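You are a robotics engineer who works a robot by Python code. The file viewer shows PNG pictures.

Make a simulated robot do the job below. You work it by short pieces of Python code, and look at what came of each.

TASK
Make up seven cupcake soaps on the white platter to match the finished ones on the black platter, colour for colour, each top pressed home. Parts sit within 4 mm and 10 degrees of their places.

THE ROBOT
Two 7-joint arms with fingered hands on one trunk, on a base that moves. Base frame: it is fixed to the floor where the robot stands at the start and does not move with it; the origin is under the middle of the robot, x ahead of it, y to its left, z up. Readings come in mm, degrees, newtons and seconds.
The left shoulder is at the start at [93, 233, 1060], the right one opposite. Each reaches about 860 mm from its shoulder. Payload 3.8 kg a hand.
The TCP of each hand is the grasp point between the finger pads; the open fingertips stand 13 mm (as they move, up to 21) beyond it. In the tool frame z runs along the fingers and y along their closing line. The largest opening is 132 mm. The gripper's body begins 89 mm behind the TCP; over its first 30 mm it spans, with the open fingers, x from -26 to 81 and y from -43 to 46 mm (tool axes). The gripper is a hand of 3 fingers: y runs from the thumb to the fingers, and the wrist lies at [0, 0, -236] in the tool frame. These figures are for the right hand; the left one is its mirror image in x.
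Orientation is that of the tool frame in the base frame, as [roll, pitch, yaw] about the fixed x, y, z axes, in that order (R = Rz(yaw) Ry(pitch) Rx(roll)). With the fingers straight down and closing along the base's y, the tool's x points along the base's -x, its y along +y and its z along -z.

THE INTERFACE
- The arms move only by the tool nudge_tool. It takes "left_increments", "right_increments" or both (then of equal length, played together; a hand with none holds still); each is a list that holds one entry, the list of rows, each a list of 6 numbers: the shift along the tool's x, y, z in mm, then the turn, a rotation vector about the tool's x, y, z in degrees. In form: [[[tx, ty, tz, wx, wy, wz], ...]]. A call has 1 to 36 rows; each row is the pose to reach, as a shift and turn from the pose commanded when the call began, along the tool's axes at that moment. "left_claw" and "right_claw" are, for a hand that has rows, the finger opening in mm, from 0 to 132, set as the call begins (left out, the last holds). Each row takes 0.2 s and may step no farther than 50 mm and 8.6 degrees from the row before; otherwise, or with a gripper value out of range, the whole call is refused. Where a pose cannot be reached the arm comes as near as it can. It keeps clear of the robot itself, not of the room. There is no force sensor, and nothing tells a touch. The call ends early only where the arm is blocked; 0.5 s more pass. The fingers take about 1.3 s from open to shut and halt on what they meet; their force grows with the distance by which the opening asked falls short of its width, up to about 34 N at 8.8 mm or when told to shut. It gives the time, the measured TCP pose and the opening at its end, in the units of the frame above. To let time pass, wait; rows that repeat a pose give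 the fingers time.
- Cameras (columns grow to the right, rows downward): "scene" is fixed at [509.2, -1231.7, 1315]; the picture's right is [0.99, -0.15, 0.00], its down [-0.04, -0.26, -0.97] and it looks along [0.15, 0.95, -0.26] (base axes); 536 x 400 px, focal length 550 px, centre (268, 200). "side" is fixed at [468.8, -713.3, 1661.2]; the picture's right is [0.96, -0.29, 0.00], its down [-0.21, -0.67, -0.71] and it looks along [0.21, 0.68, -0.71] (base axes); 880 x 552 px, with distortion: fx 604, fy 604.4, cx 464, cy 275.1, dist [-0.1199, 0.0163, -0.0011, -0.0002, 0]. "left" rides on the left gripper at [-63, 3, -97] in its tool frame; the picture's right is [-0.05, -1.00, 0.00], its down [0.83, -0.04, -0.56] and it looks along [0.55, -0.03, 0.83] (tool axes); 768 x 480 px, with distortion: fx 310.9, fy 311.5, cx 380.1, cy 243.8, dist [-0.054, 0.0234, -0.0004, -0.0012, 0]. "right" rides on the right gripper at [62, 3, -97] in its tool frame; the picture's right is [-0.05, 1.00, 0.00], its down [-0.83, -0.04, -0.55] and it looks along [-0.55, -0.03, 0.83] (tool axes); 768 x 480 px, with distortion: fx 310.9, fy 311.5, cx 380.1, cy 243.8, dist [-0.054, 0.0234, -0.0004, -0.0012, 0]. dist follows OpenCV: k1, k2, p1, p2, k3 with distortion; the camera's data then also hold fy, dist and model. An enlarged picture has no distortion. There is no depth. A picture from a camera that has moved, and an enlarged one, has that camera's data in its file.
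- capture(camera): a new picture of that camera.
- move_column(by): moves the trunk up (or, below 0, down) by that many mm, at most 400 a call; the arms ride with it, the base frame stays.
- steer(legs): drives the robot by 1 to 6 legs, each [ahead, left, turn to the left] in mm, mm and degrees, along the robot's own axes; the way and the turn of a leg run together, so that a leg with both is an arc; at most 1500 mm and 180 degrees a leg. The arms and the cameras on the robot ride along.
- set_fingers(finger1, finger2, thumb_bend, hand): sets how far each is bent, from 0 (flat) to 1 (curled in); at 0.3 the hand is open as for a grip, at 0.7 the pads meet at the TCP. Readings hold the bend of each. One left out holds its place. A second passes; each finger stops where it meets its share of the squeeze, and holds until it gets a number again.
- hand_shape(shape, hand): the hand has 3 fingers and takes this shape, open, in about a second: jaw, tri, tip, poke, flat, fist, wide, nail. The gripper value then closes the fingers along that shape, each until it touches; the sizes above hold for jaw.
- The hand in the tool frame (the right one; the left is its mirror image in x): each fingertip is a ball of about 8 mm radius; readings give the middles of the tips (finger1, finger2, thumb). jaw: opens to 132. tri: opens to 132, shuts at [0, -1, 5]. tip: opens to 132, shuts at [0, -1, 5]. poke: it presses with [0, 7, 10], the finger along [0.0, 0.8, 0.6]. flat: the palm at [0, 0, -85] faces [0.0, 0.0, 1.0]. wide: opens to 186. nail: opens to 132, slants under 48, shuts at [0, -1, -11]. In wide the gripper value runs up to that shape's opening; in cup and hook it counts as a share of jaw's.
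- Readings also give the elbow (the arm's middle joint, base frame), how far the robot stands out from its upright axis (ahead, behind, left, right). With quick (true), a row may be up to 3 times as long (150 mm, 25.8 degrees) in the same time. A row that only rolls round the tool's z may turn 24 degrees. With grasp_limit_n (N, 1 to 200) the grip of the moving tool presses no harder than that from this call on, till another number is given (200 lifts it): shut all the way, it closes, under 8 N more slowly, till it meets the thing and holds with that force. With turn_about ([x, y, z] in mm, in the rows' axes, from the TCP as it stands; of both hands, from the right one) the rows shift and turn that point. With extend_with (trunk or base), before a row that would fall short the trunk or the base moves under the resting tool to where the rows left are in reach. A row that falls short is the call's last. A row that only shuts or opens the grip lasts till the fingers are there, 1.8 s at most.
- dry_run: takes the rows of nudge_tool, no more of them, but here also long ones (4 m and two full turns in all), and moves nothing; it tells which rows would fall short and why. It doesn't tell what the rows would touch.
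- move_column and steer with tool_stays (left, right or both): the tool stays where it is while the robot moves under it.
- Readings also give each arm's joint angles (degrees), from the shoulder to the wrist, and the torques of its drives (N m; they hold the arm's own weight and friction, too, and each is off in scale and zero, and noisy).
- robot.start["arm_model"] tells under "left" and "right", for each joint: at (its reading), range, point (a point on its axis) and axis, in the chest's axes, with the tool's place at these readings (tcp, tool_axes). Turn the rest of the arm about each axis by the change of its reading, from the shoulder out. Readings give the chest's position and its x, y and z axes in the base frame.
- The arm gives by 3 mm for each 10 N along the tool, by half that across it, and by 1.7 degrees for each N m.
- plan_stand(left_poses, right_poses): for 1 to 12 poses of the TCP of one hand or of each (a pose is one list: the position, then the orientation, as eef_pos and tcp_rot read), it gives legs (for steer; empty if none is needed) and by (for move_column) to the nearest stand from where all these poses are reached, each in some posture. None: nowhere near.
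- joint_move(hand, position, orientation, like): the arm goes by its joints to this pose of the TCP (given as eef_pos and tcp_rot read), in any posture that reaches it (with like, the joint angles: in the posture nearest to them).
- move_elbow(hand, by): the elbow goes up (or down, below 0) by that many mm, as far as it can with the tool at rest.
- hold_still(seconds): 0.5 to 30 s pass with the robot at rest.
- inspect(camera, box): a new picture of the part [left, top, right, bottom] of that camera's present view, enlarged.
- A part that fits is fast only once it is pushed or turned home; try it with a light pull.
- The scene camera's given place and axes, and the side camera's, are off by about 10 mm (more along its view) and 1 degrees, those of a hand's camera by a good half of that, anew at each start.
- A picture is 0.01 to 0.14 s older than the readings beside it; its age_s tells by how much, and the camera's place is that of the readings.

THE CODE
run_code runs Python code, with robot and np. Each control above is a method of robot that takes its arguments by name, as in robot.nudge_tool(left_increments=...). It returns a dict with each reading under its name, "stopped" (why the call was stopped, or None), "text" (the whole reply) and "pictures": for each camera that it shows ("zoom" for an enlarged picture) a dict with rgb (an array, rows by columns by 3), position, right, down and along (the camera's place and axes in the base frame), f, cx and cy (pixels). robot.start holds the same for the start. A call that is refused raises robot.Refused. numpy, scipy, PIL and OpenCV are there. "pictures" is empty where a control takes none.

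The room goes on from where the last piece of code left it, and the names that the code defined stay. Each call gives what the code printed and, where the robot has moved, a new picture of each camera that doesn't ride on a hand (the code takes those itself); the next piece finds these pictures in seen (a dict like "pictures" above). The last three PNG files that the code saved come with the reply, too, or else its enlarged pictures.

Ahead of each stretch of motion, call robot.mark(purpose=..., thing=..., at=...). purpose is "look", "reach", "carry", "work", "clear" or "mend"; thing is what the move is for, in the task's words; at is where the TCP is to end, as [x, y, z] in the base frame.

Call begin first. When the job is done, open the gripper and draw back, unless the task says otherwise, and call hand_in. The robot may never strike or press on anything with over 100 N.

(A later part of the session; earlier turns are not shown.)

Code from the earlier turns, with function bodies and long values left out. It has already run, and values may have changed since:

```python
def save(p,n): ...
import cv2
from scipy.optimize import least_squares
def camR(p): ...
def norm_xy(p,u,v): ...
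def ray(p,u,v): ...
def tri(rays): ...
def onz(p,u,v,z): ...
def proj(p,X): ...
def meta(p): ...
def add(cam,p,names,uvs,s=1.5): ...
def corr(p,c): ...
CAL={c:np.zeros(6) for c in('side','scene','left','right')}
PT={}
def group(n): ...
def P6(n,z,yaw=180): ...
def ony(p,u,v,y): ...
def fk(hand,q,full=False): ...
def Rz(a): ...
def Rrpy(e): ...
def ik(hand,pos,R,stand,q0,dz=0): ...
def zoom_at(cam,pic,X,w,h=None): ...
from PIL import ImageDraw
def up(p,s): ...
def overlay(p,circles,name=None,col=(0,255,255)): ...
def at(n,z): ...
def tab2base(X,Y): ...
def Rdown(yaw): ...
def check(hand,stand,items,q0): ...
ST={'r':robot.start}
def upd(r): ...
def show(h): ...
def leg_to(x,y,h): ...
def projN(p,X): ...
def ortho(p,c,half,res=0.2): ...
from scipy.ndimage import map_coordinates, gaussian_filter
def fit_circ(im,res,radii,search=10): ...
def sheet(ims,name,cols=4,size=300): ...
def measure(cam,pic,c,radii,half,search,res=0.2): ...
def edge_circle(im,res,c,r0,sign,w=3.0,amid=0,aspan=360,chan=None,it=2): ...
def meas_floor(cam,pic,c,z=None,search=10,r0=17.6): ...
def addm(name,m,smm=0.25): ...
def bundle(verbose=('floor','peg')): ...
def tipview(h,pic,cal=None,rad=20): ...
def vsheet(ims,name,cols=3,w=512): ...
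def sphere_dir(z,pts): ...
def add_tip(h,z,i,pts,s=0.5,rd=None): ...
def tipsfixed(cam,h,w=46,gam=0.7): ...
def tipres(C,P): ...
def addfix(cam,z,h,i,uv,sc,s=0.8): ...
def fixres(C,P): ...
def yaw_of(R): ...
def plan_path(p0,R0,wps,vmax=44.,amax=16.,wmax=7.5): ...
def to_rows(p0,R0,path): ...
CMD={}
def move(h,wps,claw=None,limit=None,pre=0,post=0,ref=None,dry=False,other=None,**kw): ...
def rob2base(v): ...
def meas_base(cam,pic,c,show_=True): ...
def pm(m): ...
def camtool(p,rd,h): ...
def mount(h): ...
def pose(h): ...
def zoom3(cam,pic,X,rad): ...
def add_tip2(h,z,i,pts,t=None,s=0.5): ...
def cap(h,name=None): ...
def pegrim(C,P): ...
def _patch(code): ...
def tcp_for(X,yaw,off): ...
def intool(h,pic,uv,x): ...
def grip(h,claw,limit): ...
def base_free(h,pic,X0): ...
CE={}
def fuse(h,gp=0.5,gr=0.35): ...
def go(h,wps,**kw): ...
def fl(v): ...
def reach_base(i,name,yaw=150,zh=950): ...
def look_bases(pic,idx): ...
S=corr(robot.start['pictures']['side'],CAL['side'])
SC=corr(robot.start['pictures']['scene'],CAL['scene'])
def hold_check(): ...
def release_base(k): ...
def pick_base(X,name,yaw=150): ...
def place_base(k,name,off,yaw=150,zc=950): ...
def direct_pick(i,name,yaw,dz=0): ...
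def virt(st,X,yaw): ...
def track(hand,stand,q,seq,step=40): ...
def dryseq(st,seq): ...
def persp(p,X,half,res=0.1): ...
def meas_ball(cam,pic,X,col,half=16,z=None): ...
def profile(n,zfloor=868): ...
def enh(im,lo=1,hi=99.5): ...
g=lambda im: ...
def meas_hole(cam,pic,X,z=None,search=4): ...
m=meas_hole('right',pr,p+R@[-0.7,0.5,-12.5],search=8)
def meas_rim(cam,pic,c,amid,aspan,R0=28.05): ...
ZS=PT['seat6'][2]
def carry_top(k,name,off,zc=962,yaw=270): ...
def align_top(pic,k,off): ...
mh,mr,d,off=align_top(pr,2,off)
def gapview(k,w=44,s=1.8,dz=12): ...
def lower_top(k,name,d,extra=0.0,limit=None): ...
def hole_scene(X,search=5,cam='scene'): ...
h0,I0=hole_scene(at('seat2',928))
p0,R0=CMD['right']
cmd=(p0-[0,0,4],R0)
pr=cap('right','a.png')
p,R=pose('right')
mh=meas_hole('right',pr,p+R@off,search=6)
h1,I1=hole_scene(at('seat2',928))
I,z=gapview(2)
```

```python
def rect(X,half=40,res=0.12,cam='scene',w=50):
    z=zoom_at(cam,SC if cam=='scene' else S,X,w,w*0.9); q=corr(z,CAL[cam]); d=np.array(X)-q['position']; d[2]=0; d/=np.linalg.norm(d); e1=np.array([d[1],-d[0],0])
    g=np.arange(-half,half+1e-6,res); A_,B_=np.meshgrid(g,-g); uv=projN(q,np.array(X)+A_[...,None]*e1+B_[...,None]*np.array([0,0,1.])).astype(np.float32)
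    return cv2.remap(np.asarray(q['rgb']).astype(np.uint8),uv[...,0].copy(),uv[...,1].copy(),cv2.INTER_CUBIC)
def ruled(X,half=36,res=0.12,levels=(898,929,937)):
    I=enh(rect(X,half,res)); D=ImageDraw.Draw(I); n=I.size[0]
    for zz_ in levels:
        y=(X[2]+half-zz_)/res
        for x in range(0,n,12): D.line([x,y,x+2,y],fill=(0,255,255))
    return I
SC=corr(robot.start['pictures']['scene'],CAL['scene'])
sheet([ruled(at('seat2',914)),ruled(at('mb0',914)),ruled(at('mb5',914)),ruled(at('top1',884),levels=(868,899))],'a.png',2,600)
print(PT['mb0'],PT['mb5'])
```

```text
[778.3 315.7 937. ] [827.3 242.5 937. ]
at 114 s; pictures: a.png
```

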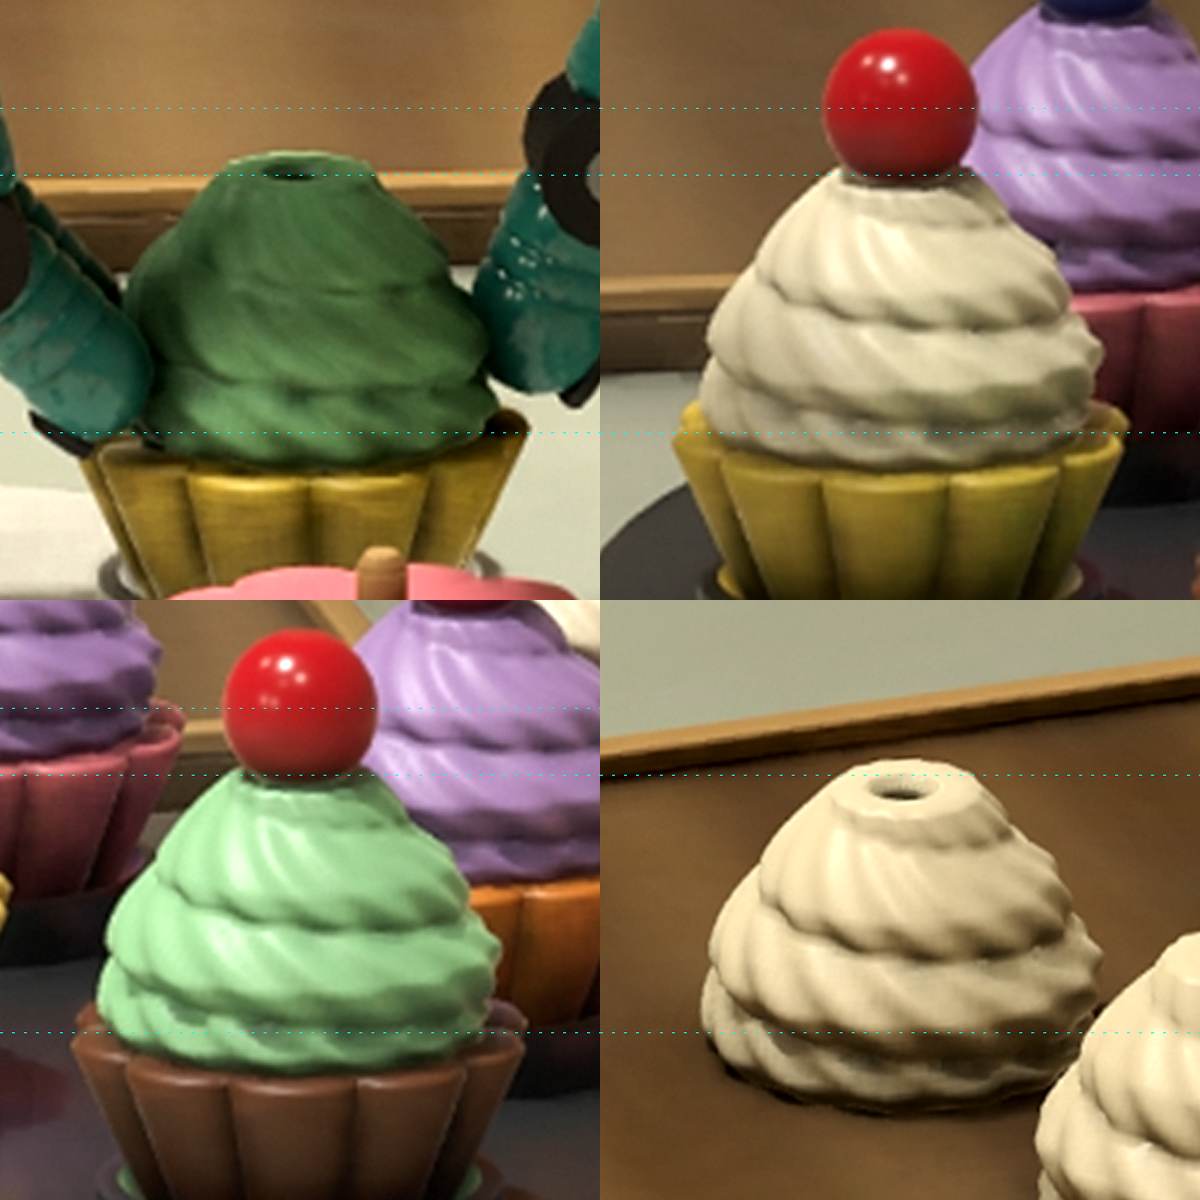

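```python
CE['right']=CMD['right']
robot.mark(purpose='work',thing='green top, pressed home',at=fl(at('seat2',940)))
H=tcp_for(at('seat2',952),270,[0,-0.5,0])
p0,R0=CE['right']
pr=go('right',[dict(p=[p0[0],p0[1],935],yaw=270,v=14,r=8),dict(p=H,v=14)],claw=52,limit=30); save(pr,'a.png')
p,R=pose('right'); mh=meas_hole('right',pr,at('seat2',928.5)); mr=meas_rim('right',pr,at('seat2',ZS),-90,150); print('hole',mh['X'],mh['n'],'rim',mr['X'],mr['n'])
h1,I1=hole_scene(at('seat2',928)); print('scene',np.round(h1,2))
sheet([ruled(at('seat2',914)),ruled(at('mb5',914))],'b.png',2,600)
```

```text
t 118.5 at [659.2 275.2 954. ] err [-0.6  0.   2. ] rpy [-180.0, 0.2, -89.9] open 50.9
hole [660.1 275.5 928.5] 761.307416177422 rim [658.3 278.  898. ] 78
scene [659.3 275.2 929.2]
at 119 s; pictures: scene, side, a.png, b.png
```

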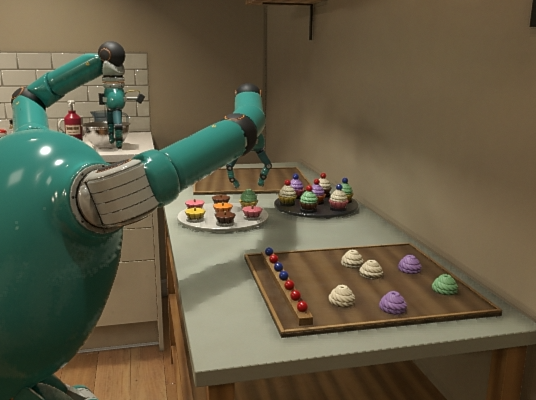

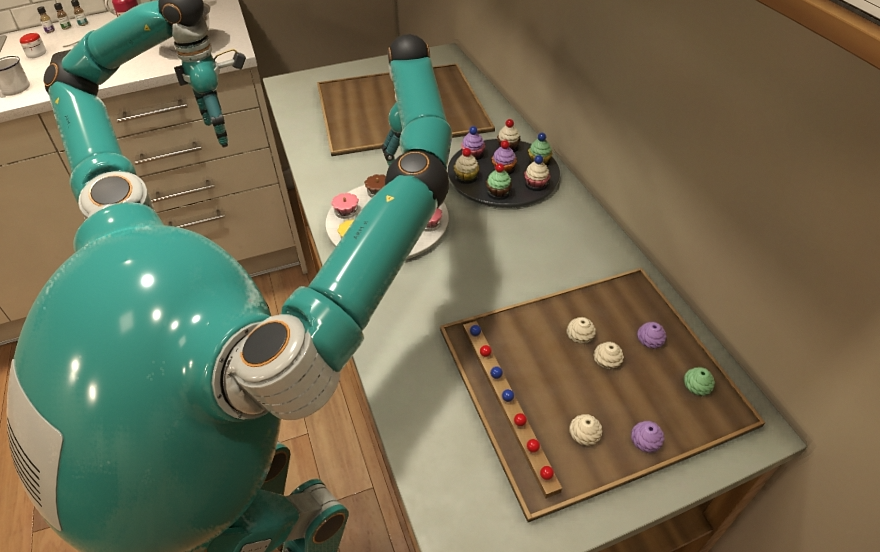

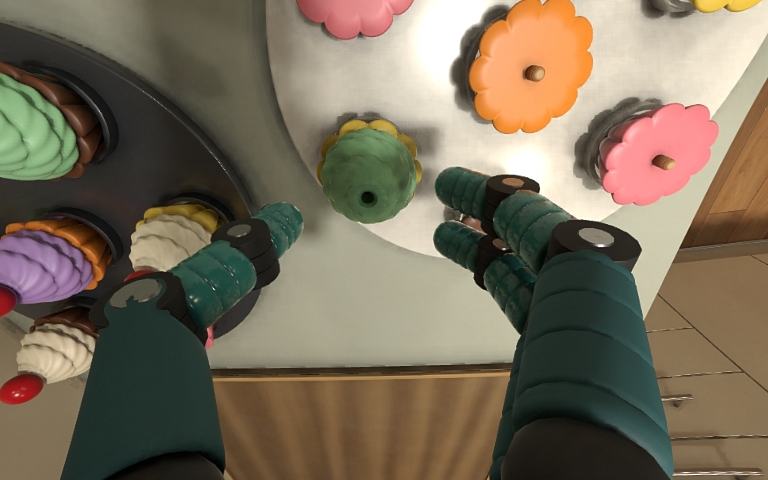

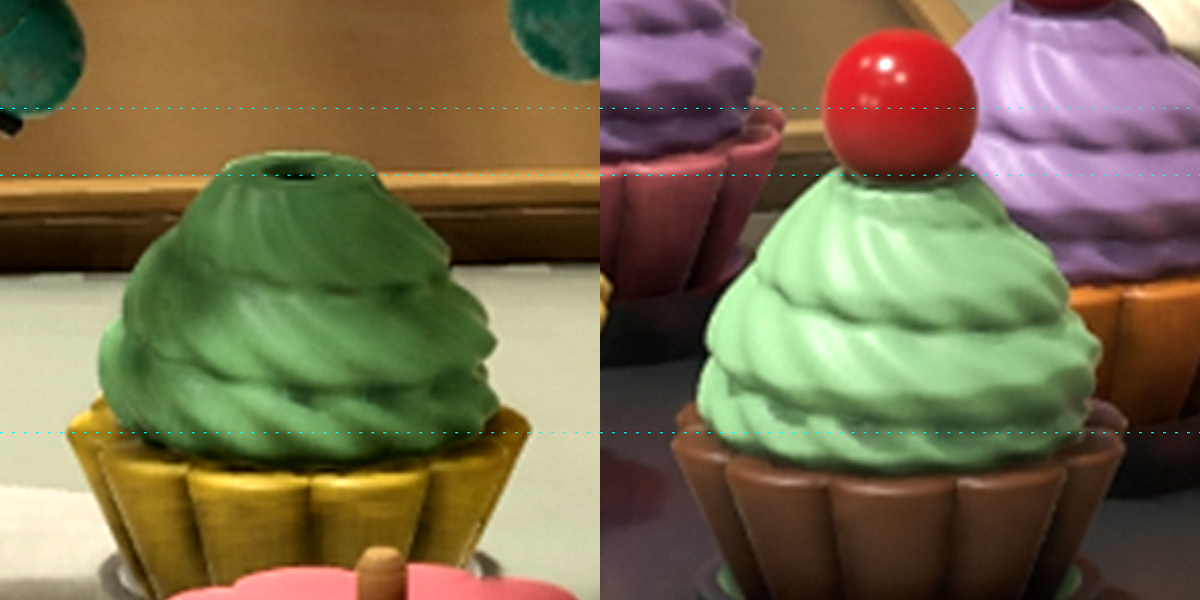

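```python
ref0=rect(at('seat2',914),36,0.12)
p0,R0=CE['right']; T=np.array([mh['X'][0]-0.3,mh['X'][1]-0.5,936.5])
robot.mark(purpose='work',thing='green top, pressed home',at=fl(T))
r=move('right',[dict(p=[T[0],T[1],946],yaw=270,v=5,r=2),dict(p=T,v=3)],ref=(p0,R0),pre=2,post=1,claw=0,limit=30); show('right'); print(ST['r']['right_joint torques'])
pr=cap('right','a.png'); print(pose('right')[0],T)
now=rect(at('seat2',914),36,0.12)
def vshift(a,b,box):
    x0,y0,x1,y1=box; f=lambda im:(lambda g:g-gaussian_filter(g,8))(np.log(im.astype(float)+8).mean(-1)).astype(np.float32)
    A_,B_=f(a),f(b); cc=cv2.matchTemplate(B_[y0-30:y1+30,x0-30:x1+30],A_[y0:y1,x0:x1],cv2.TM_CCOEFF_NORMED); y,x=np.unravel_index(cc.argmax(),cc.shape)
    return 'dx %.2f dz %.2f (q %.2f)'%((x-30)*.12,-(y-30)*.12,cc.max())
print('top',vshift(ref0,now,(160,260,450,420)),'base',vshift(ref0,now,(120,480,480,540)))
sheet([enh(ref0),enh(now)],'b.png',2,600)
enh(up(zoom_at('scene',SC,at('seat2',930),56),1.8)['rgb']).save('c.png')
```

```text
t 122.7 right [659.5, 275.3, 941.1] [-179.9, 0.4, -89.9] open 0.0 tips [[11.5, 2.2, 2.9], [-11.6, -0.1, 3.2], [0.0, 0.1, 0.4]] q [130.0, 20.7, -71.2, 45.0, -85.5, 99.9, 85.3] base [176.5, -94.1, 31.7] chest [218.8, -68.1, 1051.3]
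[12.54, 4.12, 2.67, -0.7, -0.14, -0.01, -0.01]
[659.4 275.6 941.2] [659.8 275.  936.5]
top dx 0.00 dz 0.00 (q 0.86) base dx 0.00 dz 0.00 (q 0.98)
at 123 s; pictures: scene, side, a.png, b.png, c.png
```

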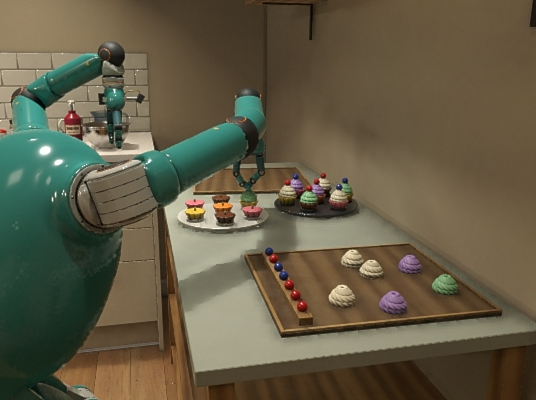

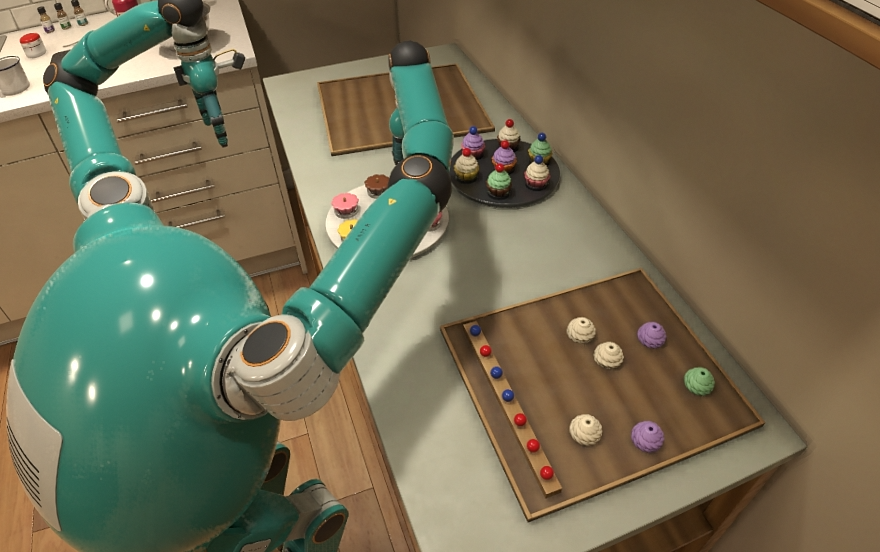

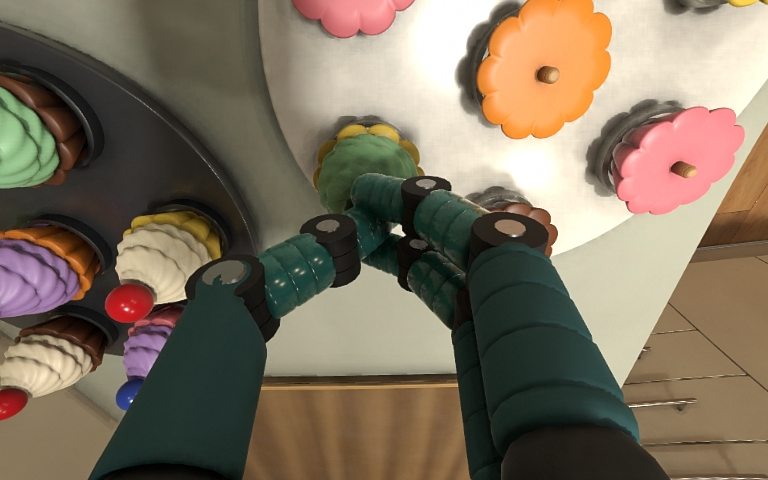

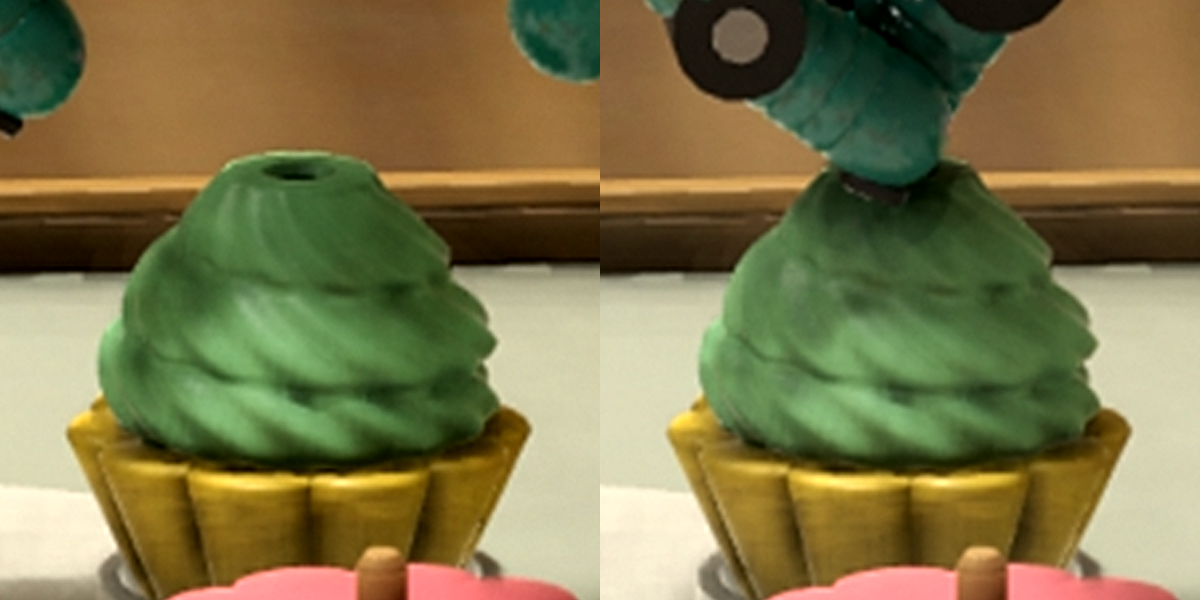

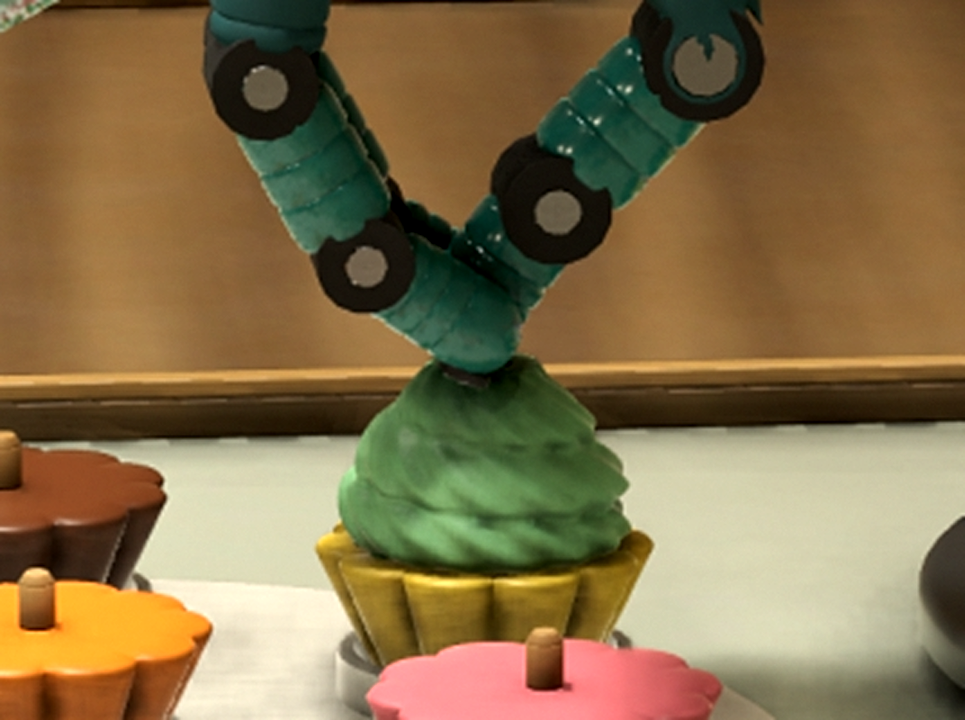

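```python
p0,R0=CMD['right']
r=move('right',[dict(p=p0-[0,0,4.5],R=R0,v=2.5)],ref=(p0,R0),post=1); show('right'); print(ST['r']['right_joint torques'])
pr=cap('right'); print(pose('right')[0],CMD['right'][0])
now=rect(at('seat2',914),36,0.12)
print('top',vshift(ref0,now,(160,260,450,420)),'base',vshift(ref0,now,(120,480,480,540)))
sheet([enh(ref0),enh(now)],'b.png',2,600)
```

```text
t 123.6 right [660.0, 275.2, 940.3] [-179.8, 0.6, -89.8] open 0.0 tips [[12.0, 2.2, 1.7], [-11.6, -0.1, 3.2], [0.6, 1.4, 1.3]] q [129.9, 20.9, -71.2, 45.4, -85.6, 99.7, 85.4] base [176.5, -94.1, 31.7] chest [218.5, -68.3, 1051.3]
[8.81, 2.88, 1.08, -0.66, -0.36, 0.04, 0.04]
[659.8 275.2 940.2] [659.8 275.  932. ]
top dx 0.24 dz -0.12 (q 0.82) base dx 0.12 dz 0.00 (q 0.97)
at 124 s; pictures: scene, side, b.png
```

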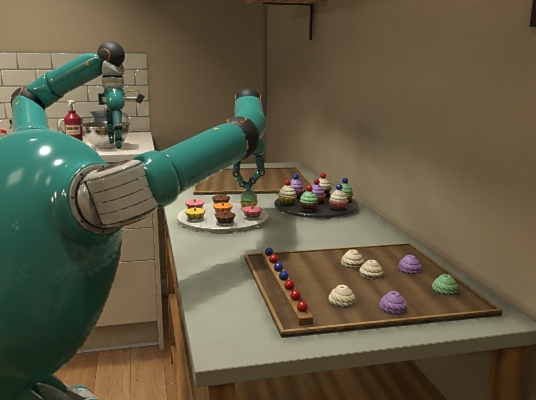

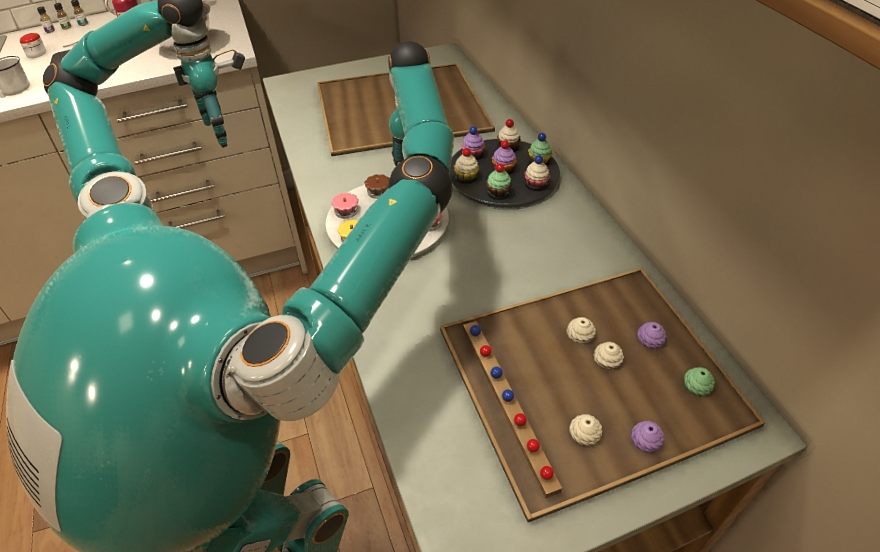

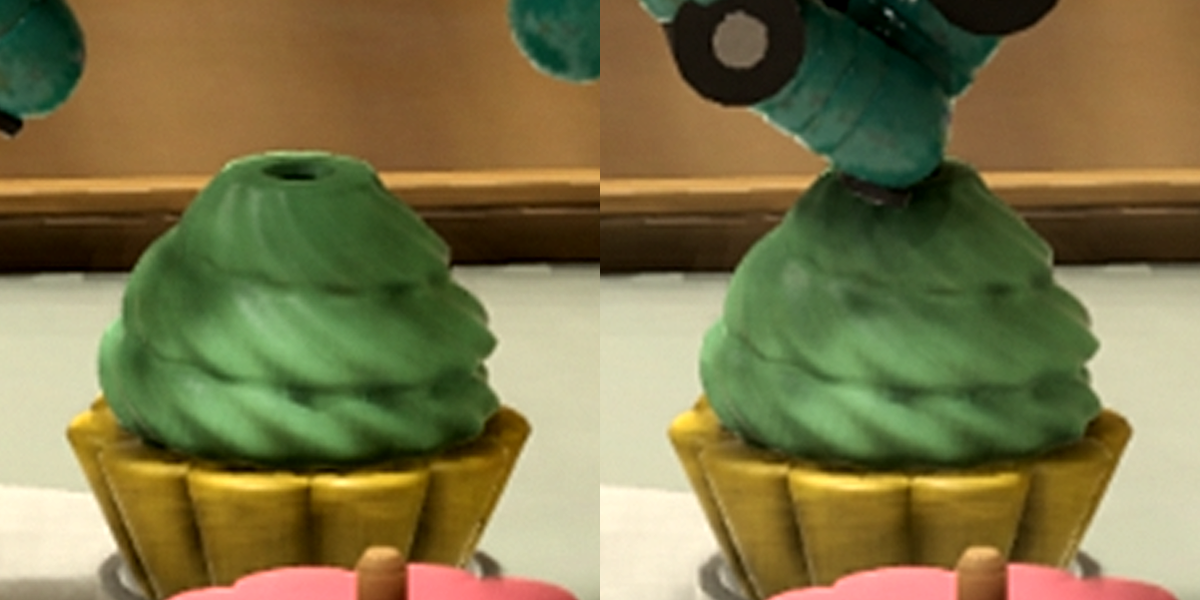

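```python
CE['right']=CMD['right']; p0,R0=CE['right']
robot.mark(purpose='clear',thing='green top',at=fl([p0[0],p0[1],962]))
pr=go('right',[dict(p=[p0[0],p0[1],958],yaw=270,v=14)])
sheet([ruled(at('seat2',914)),ruled(at('mb5',914))],'b.png',2,600)
def reach_top(i,name,yaw=270,claw=62,zh=925,zc=962):
    p0=CE['right'][0]; X=tcp_for(at('top%d'%i,zh),yaw,[0,0.8,0])
    robot.mark(purpose='reach',thing=name,at=fl([X[0],X[1],884]))
    wps=[dict(p=[p0[0],p0[1],max(zc,p0[2]+5)],yaw=270,v=22,r=25)]
    if X[0]>800 and p0[1]>200: wps.append(dict(p=[700,60,zc+3],r=120))
    wps+=[dict(p=[X[0],X[1],945],yaw=yaw,r=18),dict(p=X,v=16)]
    pic=go('right',wps,claw=claw)
    m=meas_hole('right',pic,PT['top%d'%i]); print('  hole - map',m['X']-PT['top%d'%i],'q %.0f'%m['n'])
    return pic,m
pr,m=reach_top(1,'cream top'); save(pr,'a.png'); m['I'].save('c.png')
```

```text
t 126.7 at [659.6 275.4 957.8] err [-0.2  0.3 -0.2] rpy [-180.0, -0.2, -89.8] open 0.0
  t 131.7 at [ 837.8 -156.1  925. ] err [-1.2 -0.4 -0. ] rpy [-180.0, -0.2, -89.8] open 61.6
  hole - map [-1.  -0.8  0. ] q 685
at 132 s; pictures: scene, side, b.png, a.png, c.png
```

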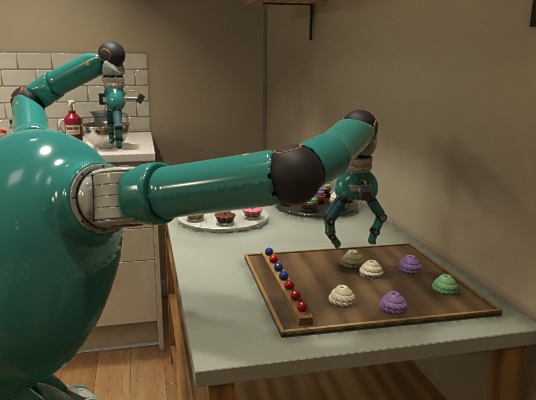

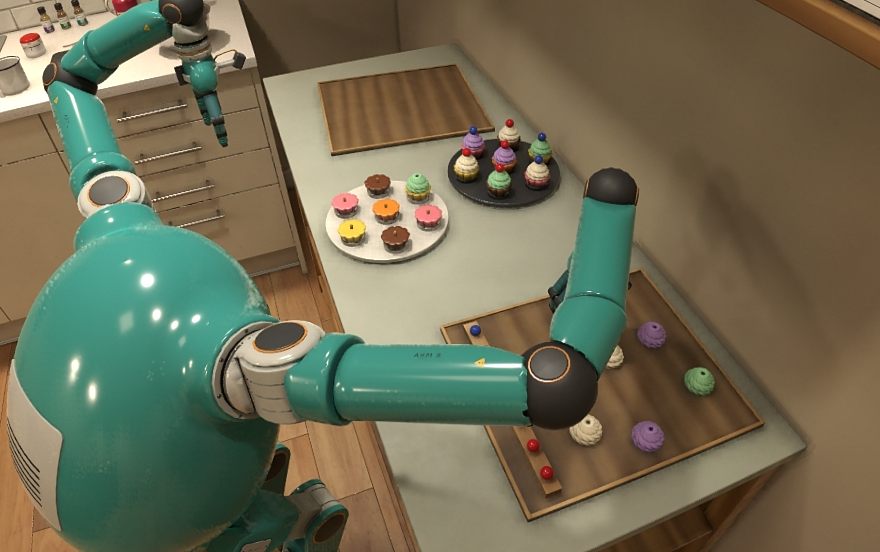

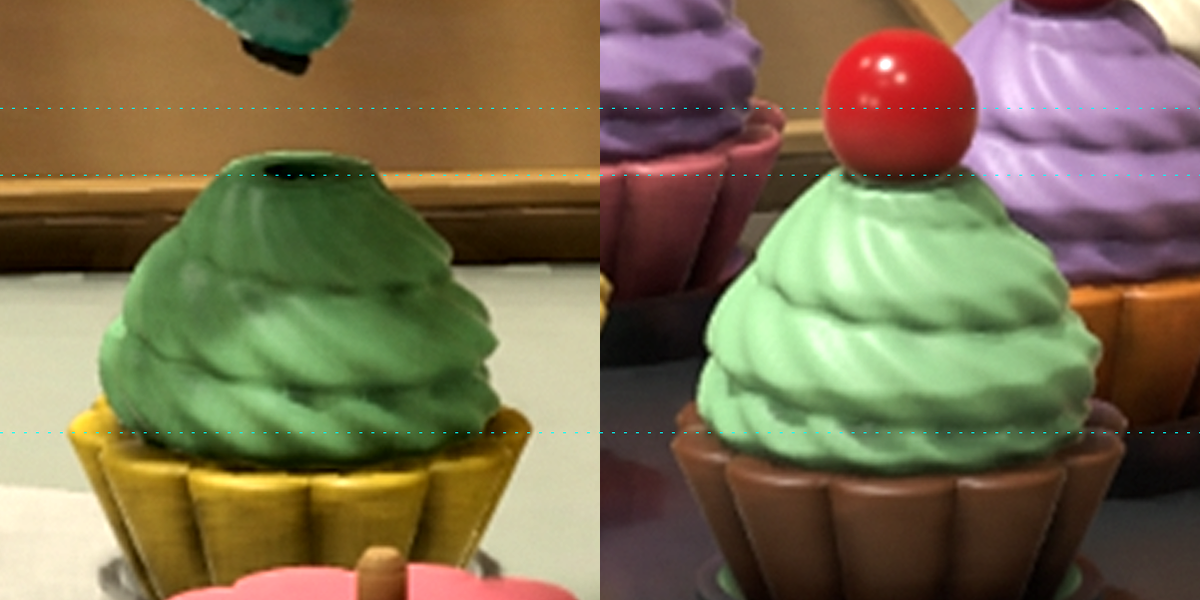

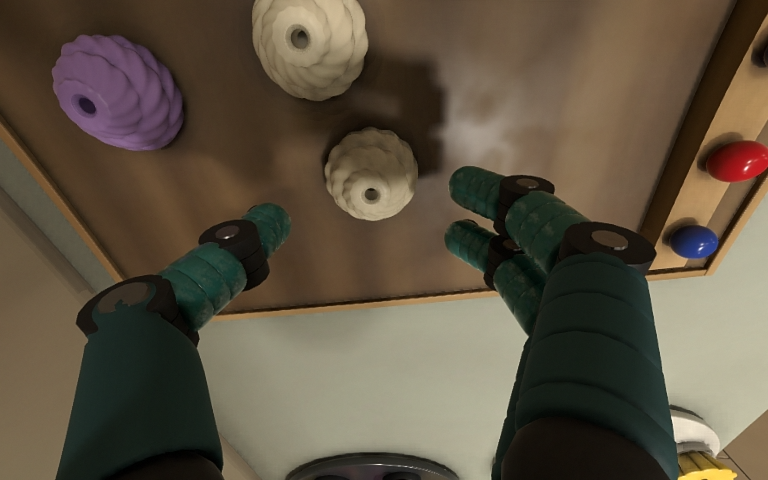

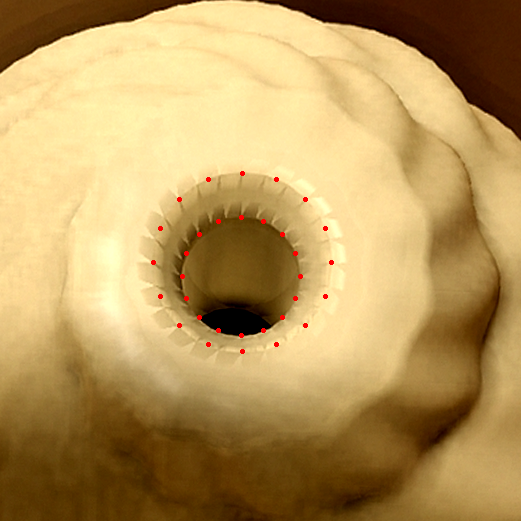

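```python
addm('top1',m)
for j in (2,4):
    mj=meas_hole('right',pr,PT['top%d'%j]); print(j,mj['X']-PT['top%d'%j],mj['n']); addm('top%d'%j,mj,0.25 if j==2 else 0.5)
def pick_top(i,name,m,yaw=270,zg=885.2):
    p,R=pose('right'); p0,R0=CE['right']; G=tcp_for([m['X'][0],m['X'][1],zg],yaw,[0,0.8,0]); G[:2]+=0.5*(p0-p)[:2]
    robot.mark(purpose='reach',thing=name,at=fl(G))
    go('right',[dict(p=G+[0,0,18],yaw=yaw),dict(p=G,v=10)])
    grip('right',0,5); pic=cap('right'); p,R=pose('right'); mh=meas_hole('right',pic,PT['top%d'%i]); off=R.T@(mh['X']-p)
    print('  held: open',ST['r']['right_opening'],'hole in tool',off,'q %.0f'%mh['n']); return pic,off
pr,off=pick_top(1,'cream top',m)
assert 37<ST['r']['right_opening']<45
pr=carry_top(1,'cream top',off); save(pr,'a.png')
mh,mr,d,off=align_top(pr,1,off); sheet([mh['I'],mr['I']],'b.png',2,500)
enh(up(zoom_at('scene',SC,pose('right')[0]+[0,0,-20],60),1.8)['rgb']).save('c.png')
```

```text
2 [-1.  -0.4  0. ] 636.9064900673667
4 [-1.5 -0.5  0. ] 845.8060206763423
  t 132.9 at [ 839.  -155.9  884.5] err [ 0.7  0.5 -0.7] rpy [-180.0, -0.2, -89.8] open 61.6
  held: open 41.0 hole in tool [ -0.3   1.4 -12.5] q 519
  t 138.8 at [587.9 318.4 938.6] err [ 2.6 -0.5  1.7] rpy [-180.0, -0.1, -89.9] open 41.0
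  hole in tool [ -0.7   1.1 -12.5] q 771 | rim - map [ 0.4 -1.   0. ] n 152 | rim - top bottom [ -2.5  -0.9 -23.7]
at 139 s; pictures: scene, side, a.png, b.png, c.png
```

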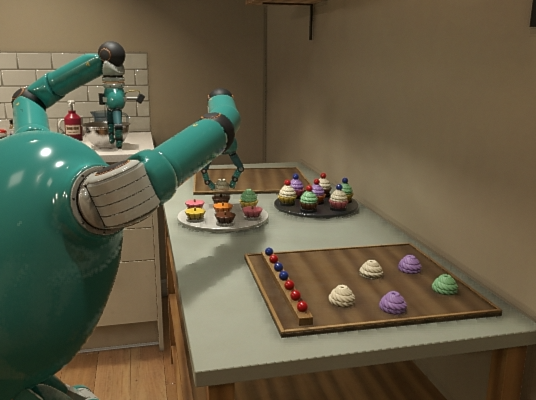

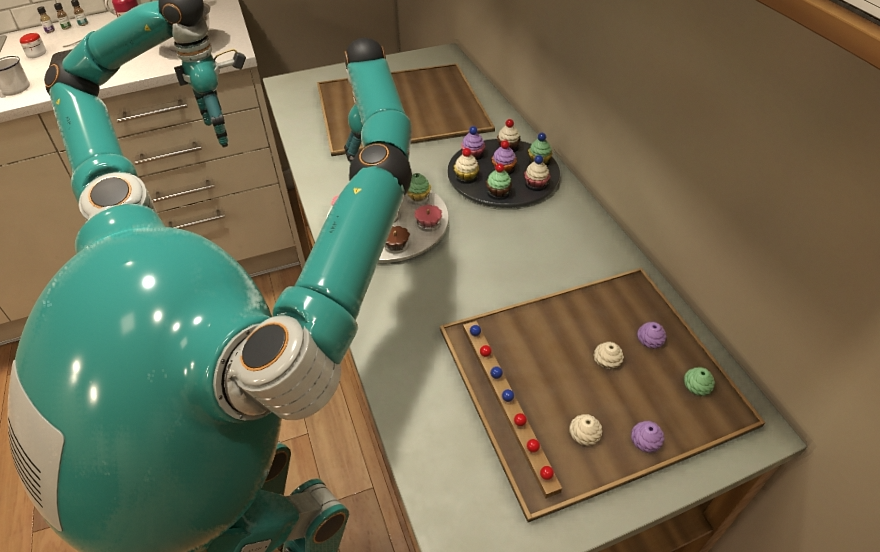

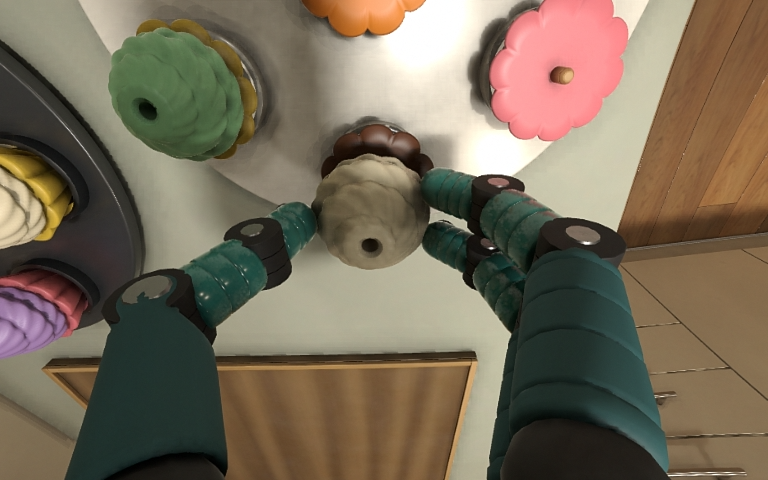

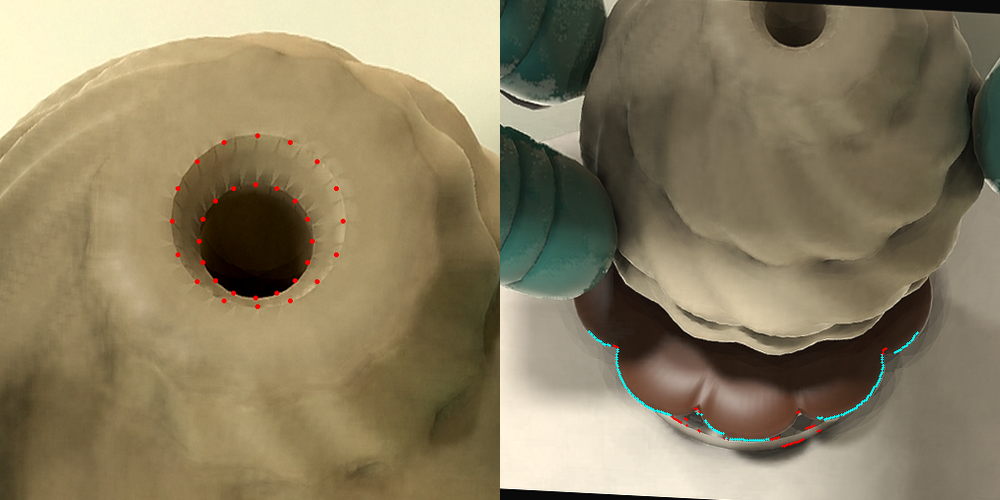

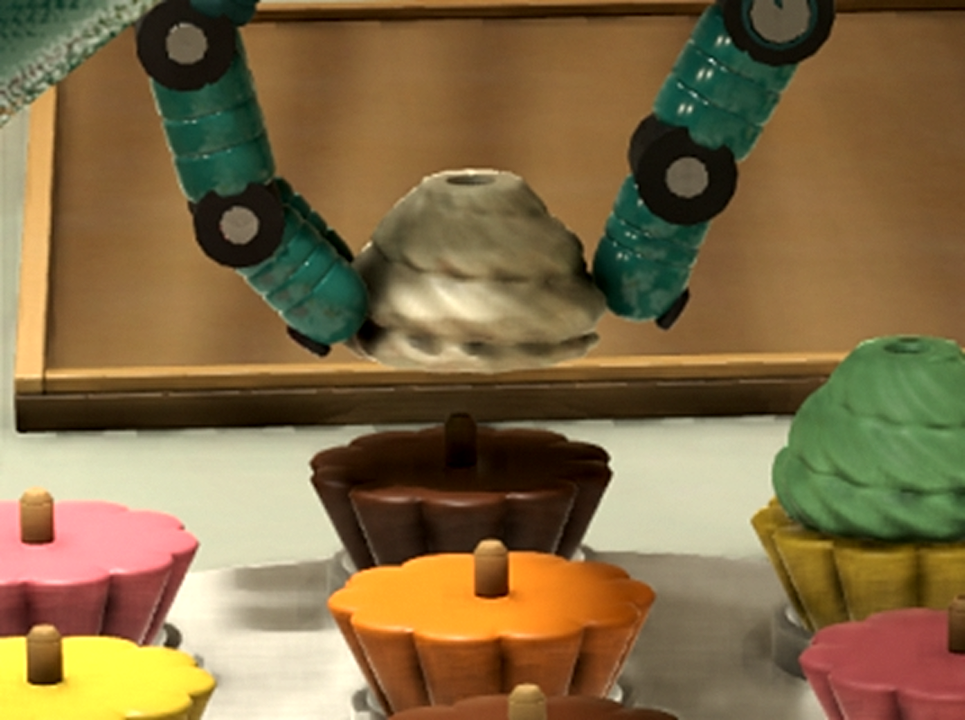

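```python
def seat_top(k,name,d,press=4.5):
    p0,R0=CE['right']; T=p0+d+[0,0,0.8]
    robot.mark(purpose='carry',thing=name,at=fl(T))
    move('right',[dict(p=[T[0],T[1],p0[2]-7],R=R0,v=7,r=3),dict(p=T,R=R0,v=4)],ref=(p0,R0)); cap('right'); a=rect(at('seat%d'%k,914),36,0.12)
    print('  lowered to',pose('right')[0],'aim',T,'torque',ST['r']['right_joint torques'][:3])
    robot.mark(purpose='work',thing=name+', pressed home',at=fl(T-[0,0,1]))
    move('right',[dict(p=T-[0,0,press+0.8],R=R0,v=2.5)],ref=(T,R0),post=1,limit=12); pic=cap('right'); b=rect(at('seat%d'%k,914),36,0.12)
    print('  pressed to',pose('right')[0],'aim',CMD['right'][0],'torque',ST['r']['right_joint torques'][:3],'open',ST['r']['right_opening'])
    print('  top moved',vshift(a,b,(200,200,420,400))); CE['right']=CMD['right']
    return pic,a,b
pr,a,b=seat_top(1,'cream top',d)
p0,R0=CE['right']; zact=pose('right')[0][2]
robot.mark(purpose='work',thing='cream top, tried with a light pull',at=fl([p0[0],p0[1],zact+4]))
move('right',[dict(p=p0+[0,0,zact-p0[2]+4],R=R0,v=3)],ref=(p0,R0),limit=8); pr=cap('right','a.png'); CE['right']=CMD['right']; c=rect(at('seat1',914),36,0.12)
print(pose('right')[0]); print('top',vshift(b,c,(200,220,420,400)))
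sheet([enh(a),enh(b),enh(c)],'b.png',3,520)
```

```text
lowered to [585.5 317.8 916.3] aim [584.1 317.8 914.9] torque [16.58, 5.74, 4.18]
  pressed to [583.4 317.9 913.8] aim [584.1 317.8 909.6] torque [12.95, 3.88, 2.99] open 40.9
  top moved dx 0.36 dz -0.12 (q 0.91)
[584.  318.5 918.1]
top dx -0.12 dz 2.16 (q 0.86)
at 144 s; pictures: scene, side, a.png, b.png
```

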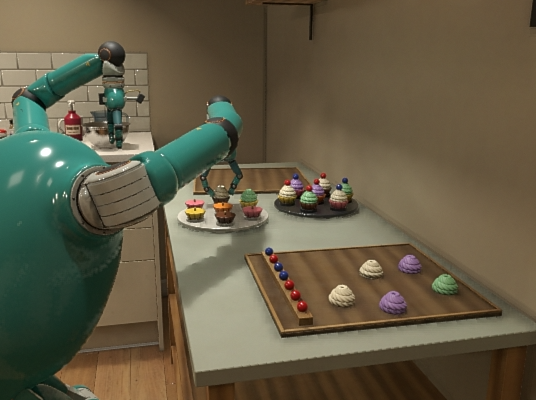

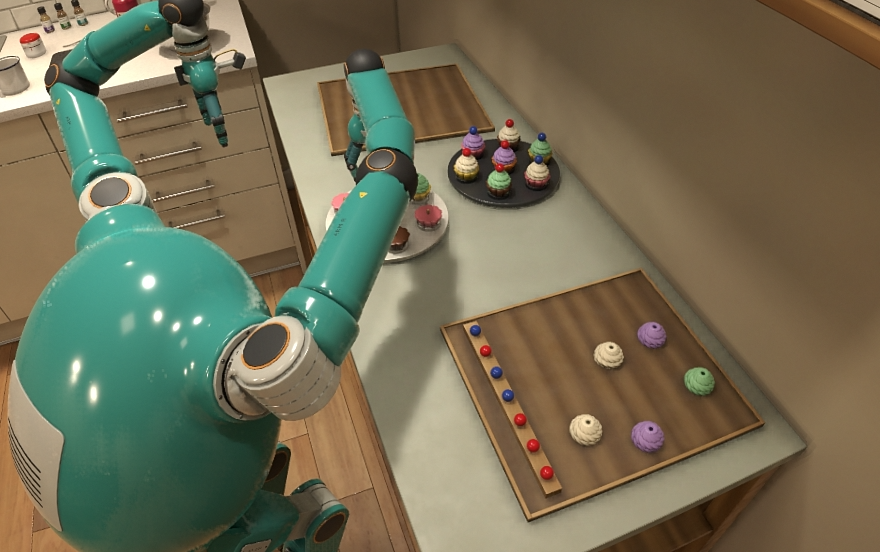

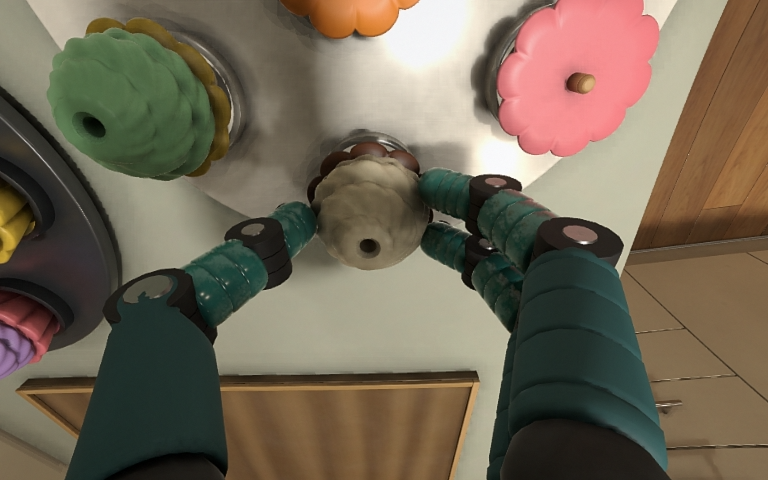

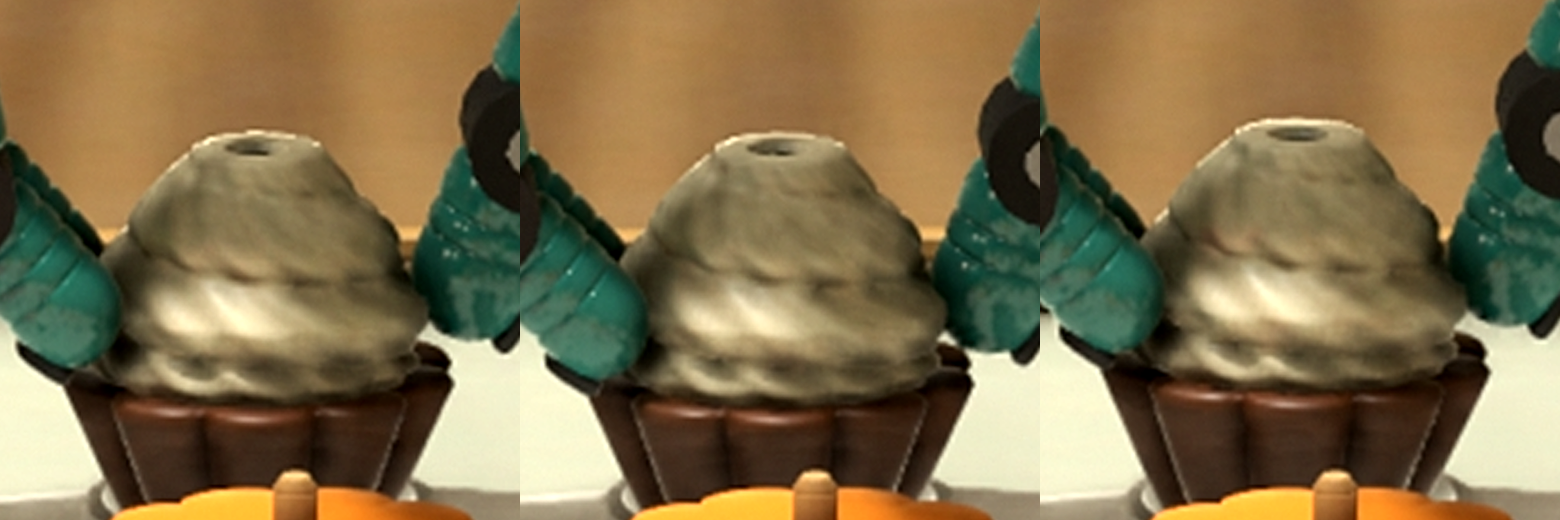

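```python
p0,R0=CE['right']
robot.mark(purpose='carry',thing='cupcake, back into its ring',at=fl([p0[0],p0[1],914]))
move('right',[dict(p=[p0[0],p0[1],913.2],R=R0,v=3)],ref=(p0,R0)); cap('right'); CE['right']=CMD['right']; c=rect(at('seat1',914),36,0.12)
print('vs pressed',vshift(b,c,(200,220,420,400)),vshift(b,c,(130,470,480,540)))
def let_go(name,claw=56):
    p0=CE['right'][0]; robot.mark(purpose='clear',thing=name,at=fl([p0[0],p0[1],960])); grip('right',claw,12)
let_go('cream top')
pr,m=reach_top(4,'purple top'); save(pr,'a.png'); addm('top4',m)
for j in (2,5):
    u,v=proj(corr(pr,CAL['right']),PT['top%d'%j]); print(j,u,v)
sheet([ruled(at('seat1',914)),ruled(at('seat2',914))],'b.png',2,500)
```

```text
vs pressed dx 0.12 dz 0.24 (q 0.91) dx 0.00 dz 0.24 (q 0.94)
  t 150.5 at [ 948.6 -200.3  924.5] err [-1.1 -0.1 -0.5] rpy [179.8, 0.0, -89.9] open 61.4
  hole - map [-0.3  1.1  0. ] q 796
2 573.8225151258245 149.01755922484165
5 235.47245480218245 -167.86315535745115
at 151 s; pictures: scene, side, a.png, b.png
```

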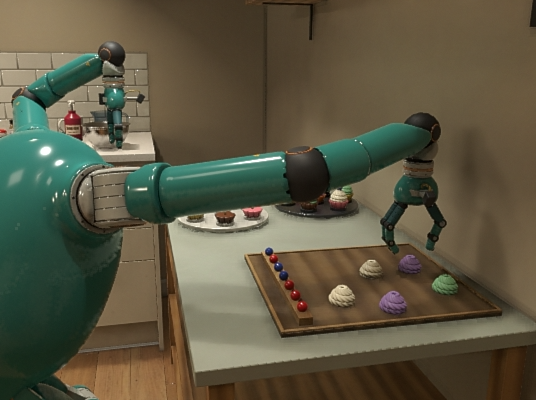

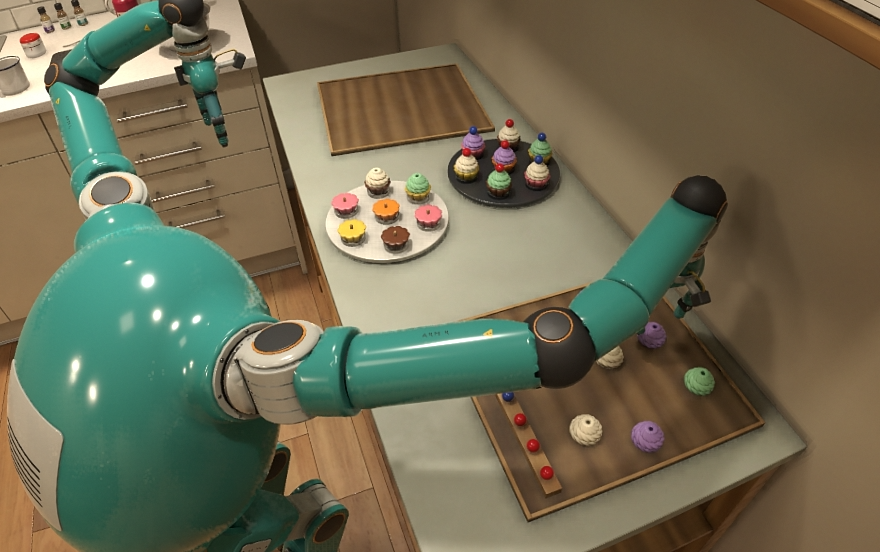

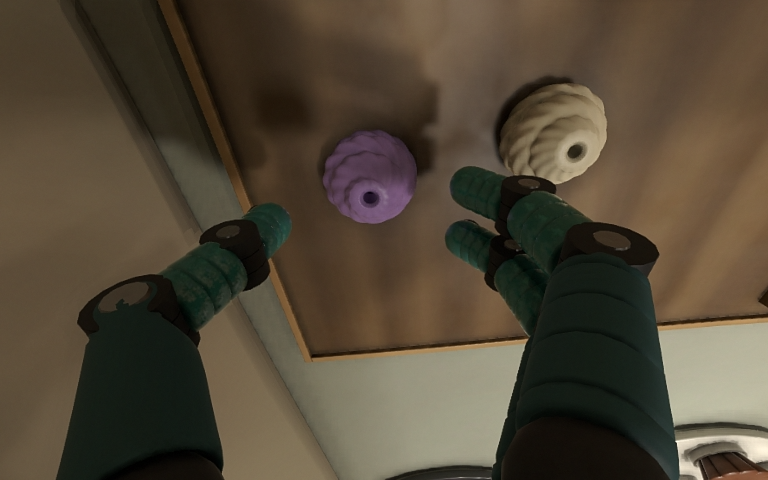

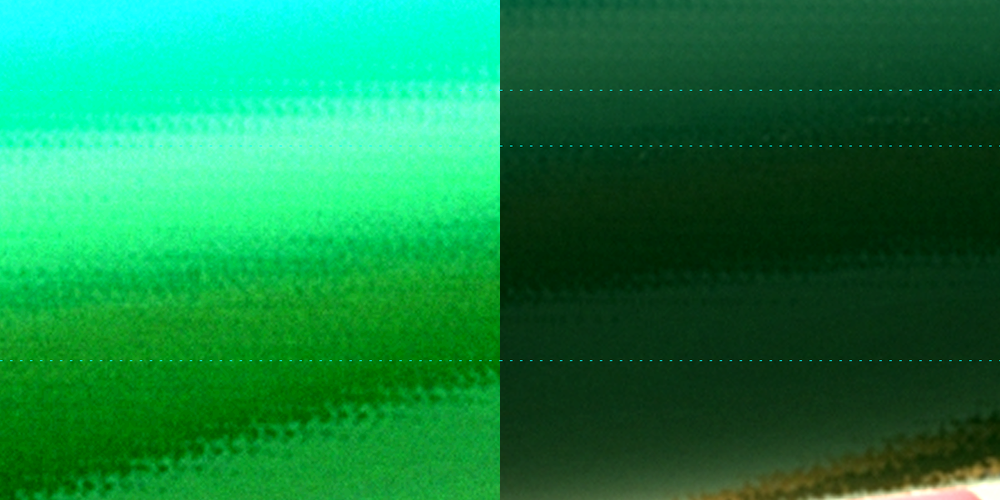

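```python
pr,off=pick_top(4,'purple top',m)
assert 37<ST['r']['right_opening']<45
pr=carry_top(0,'purple top',off); save(pr,'a.png')
mh,mr,d,off=align_top(pr,0,off); sheet([mh['I'],mr['I']],'b.png',2,500)
enh(up(zoom_at('scene',SC,pose('right')[0]+[0,0,-20],60),1.8)['rgb']).save('c.png')
```

```text
t 151.8 at [ 949.8 -198.8  884.6] err [ 0.1  0.3 -0.6] rpy [179.9, 0.1, -90.0] open 61.4
  held: open 39.8 hole in tool [  1.7   1.6 -12.9] q 753
  t 158.1 at [511.8 278.2 936.4] err [ 2.4  1.8 -0.1] rpy [-180.0, 0.1, -89.9] open 39.4
  hole in tool [  1.6   1.  -12.9] q 789 | rim - map [ 1.  -0.2  0. ] n 196 | rim - top bottom [ -2.   -2.2 -21.9]
at 158 s; pictures: scene, side, a.png, b.png, c.png
```

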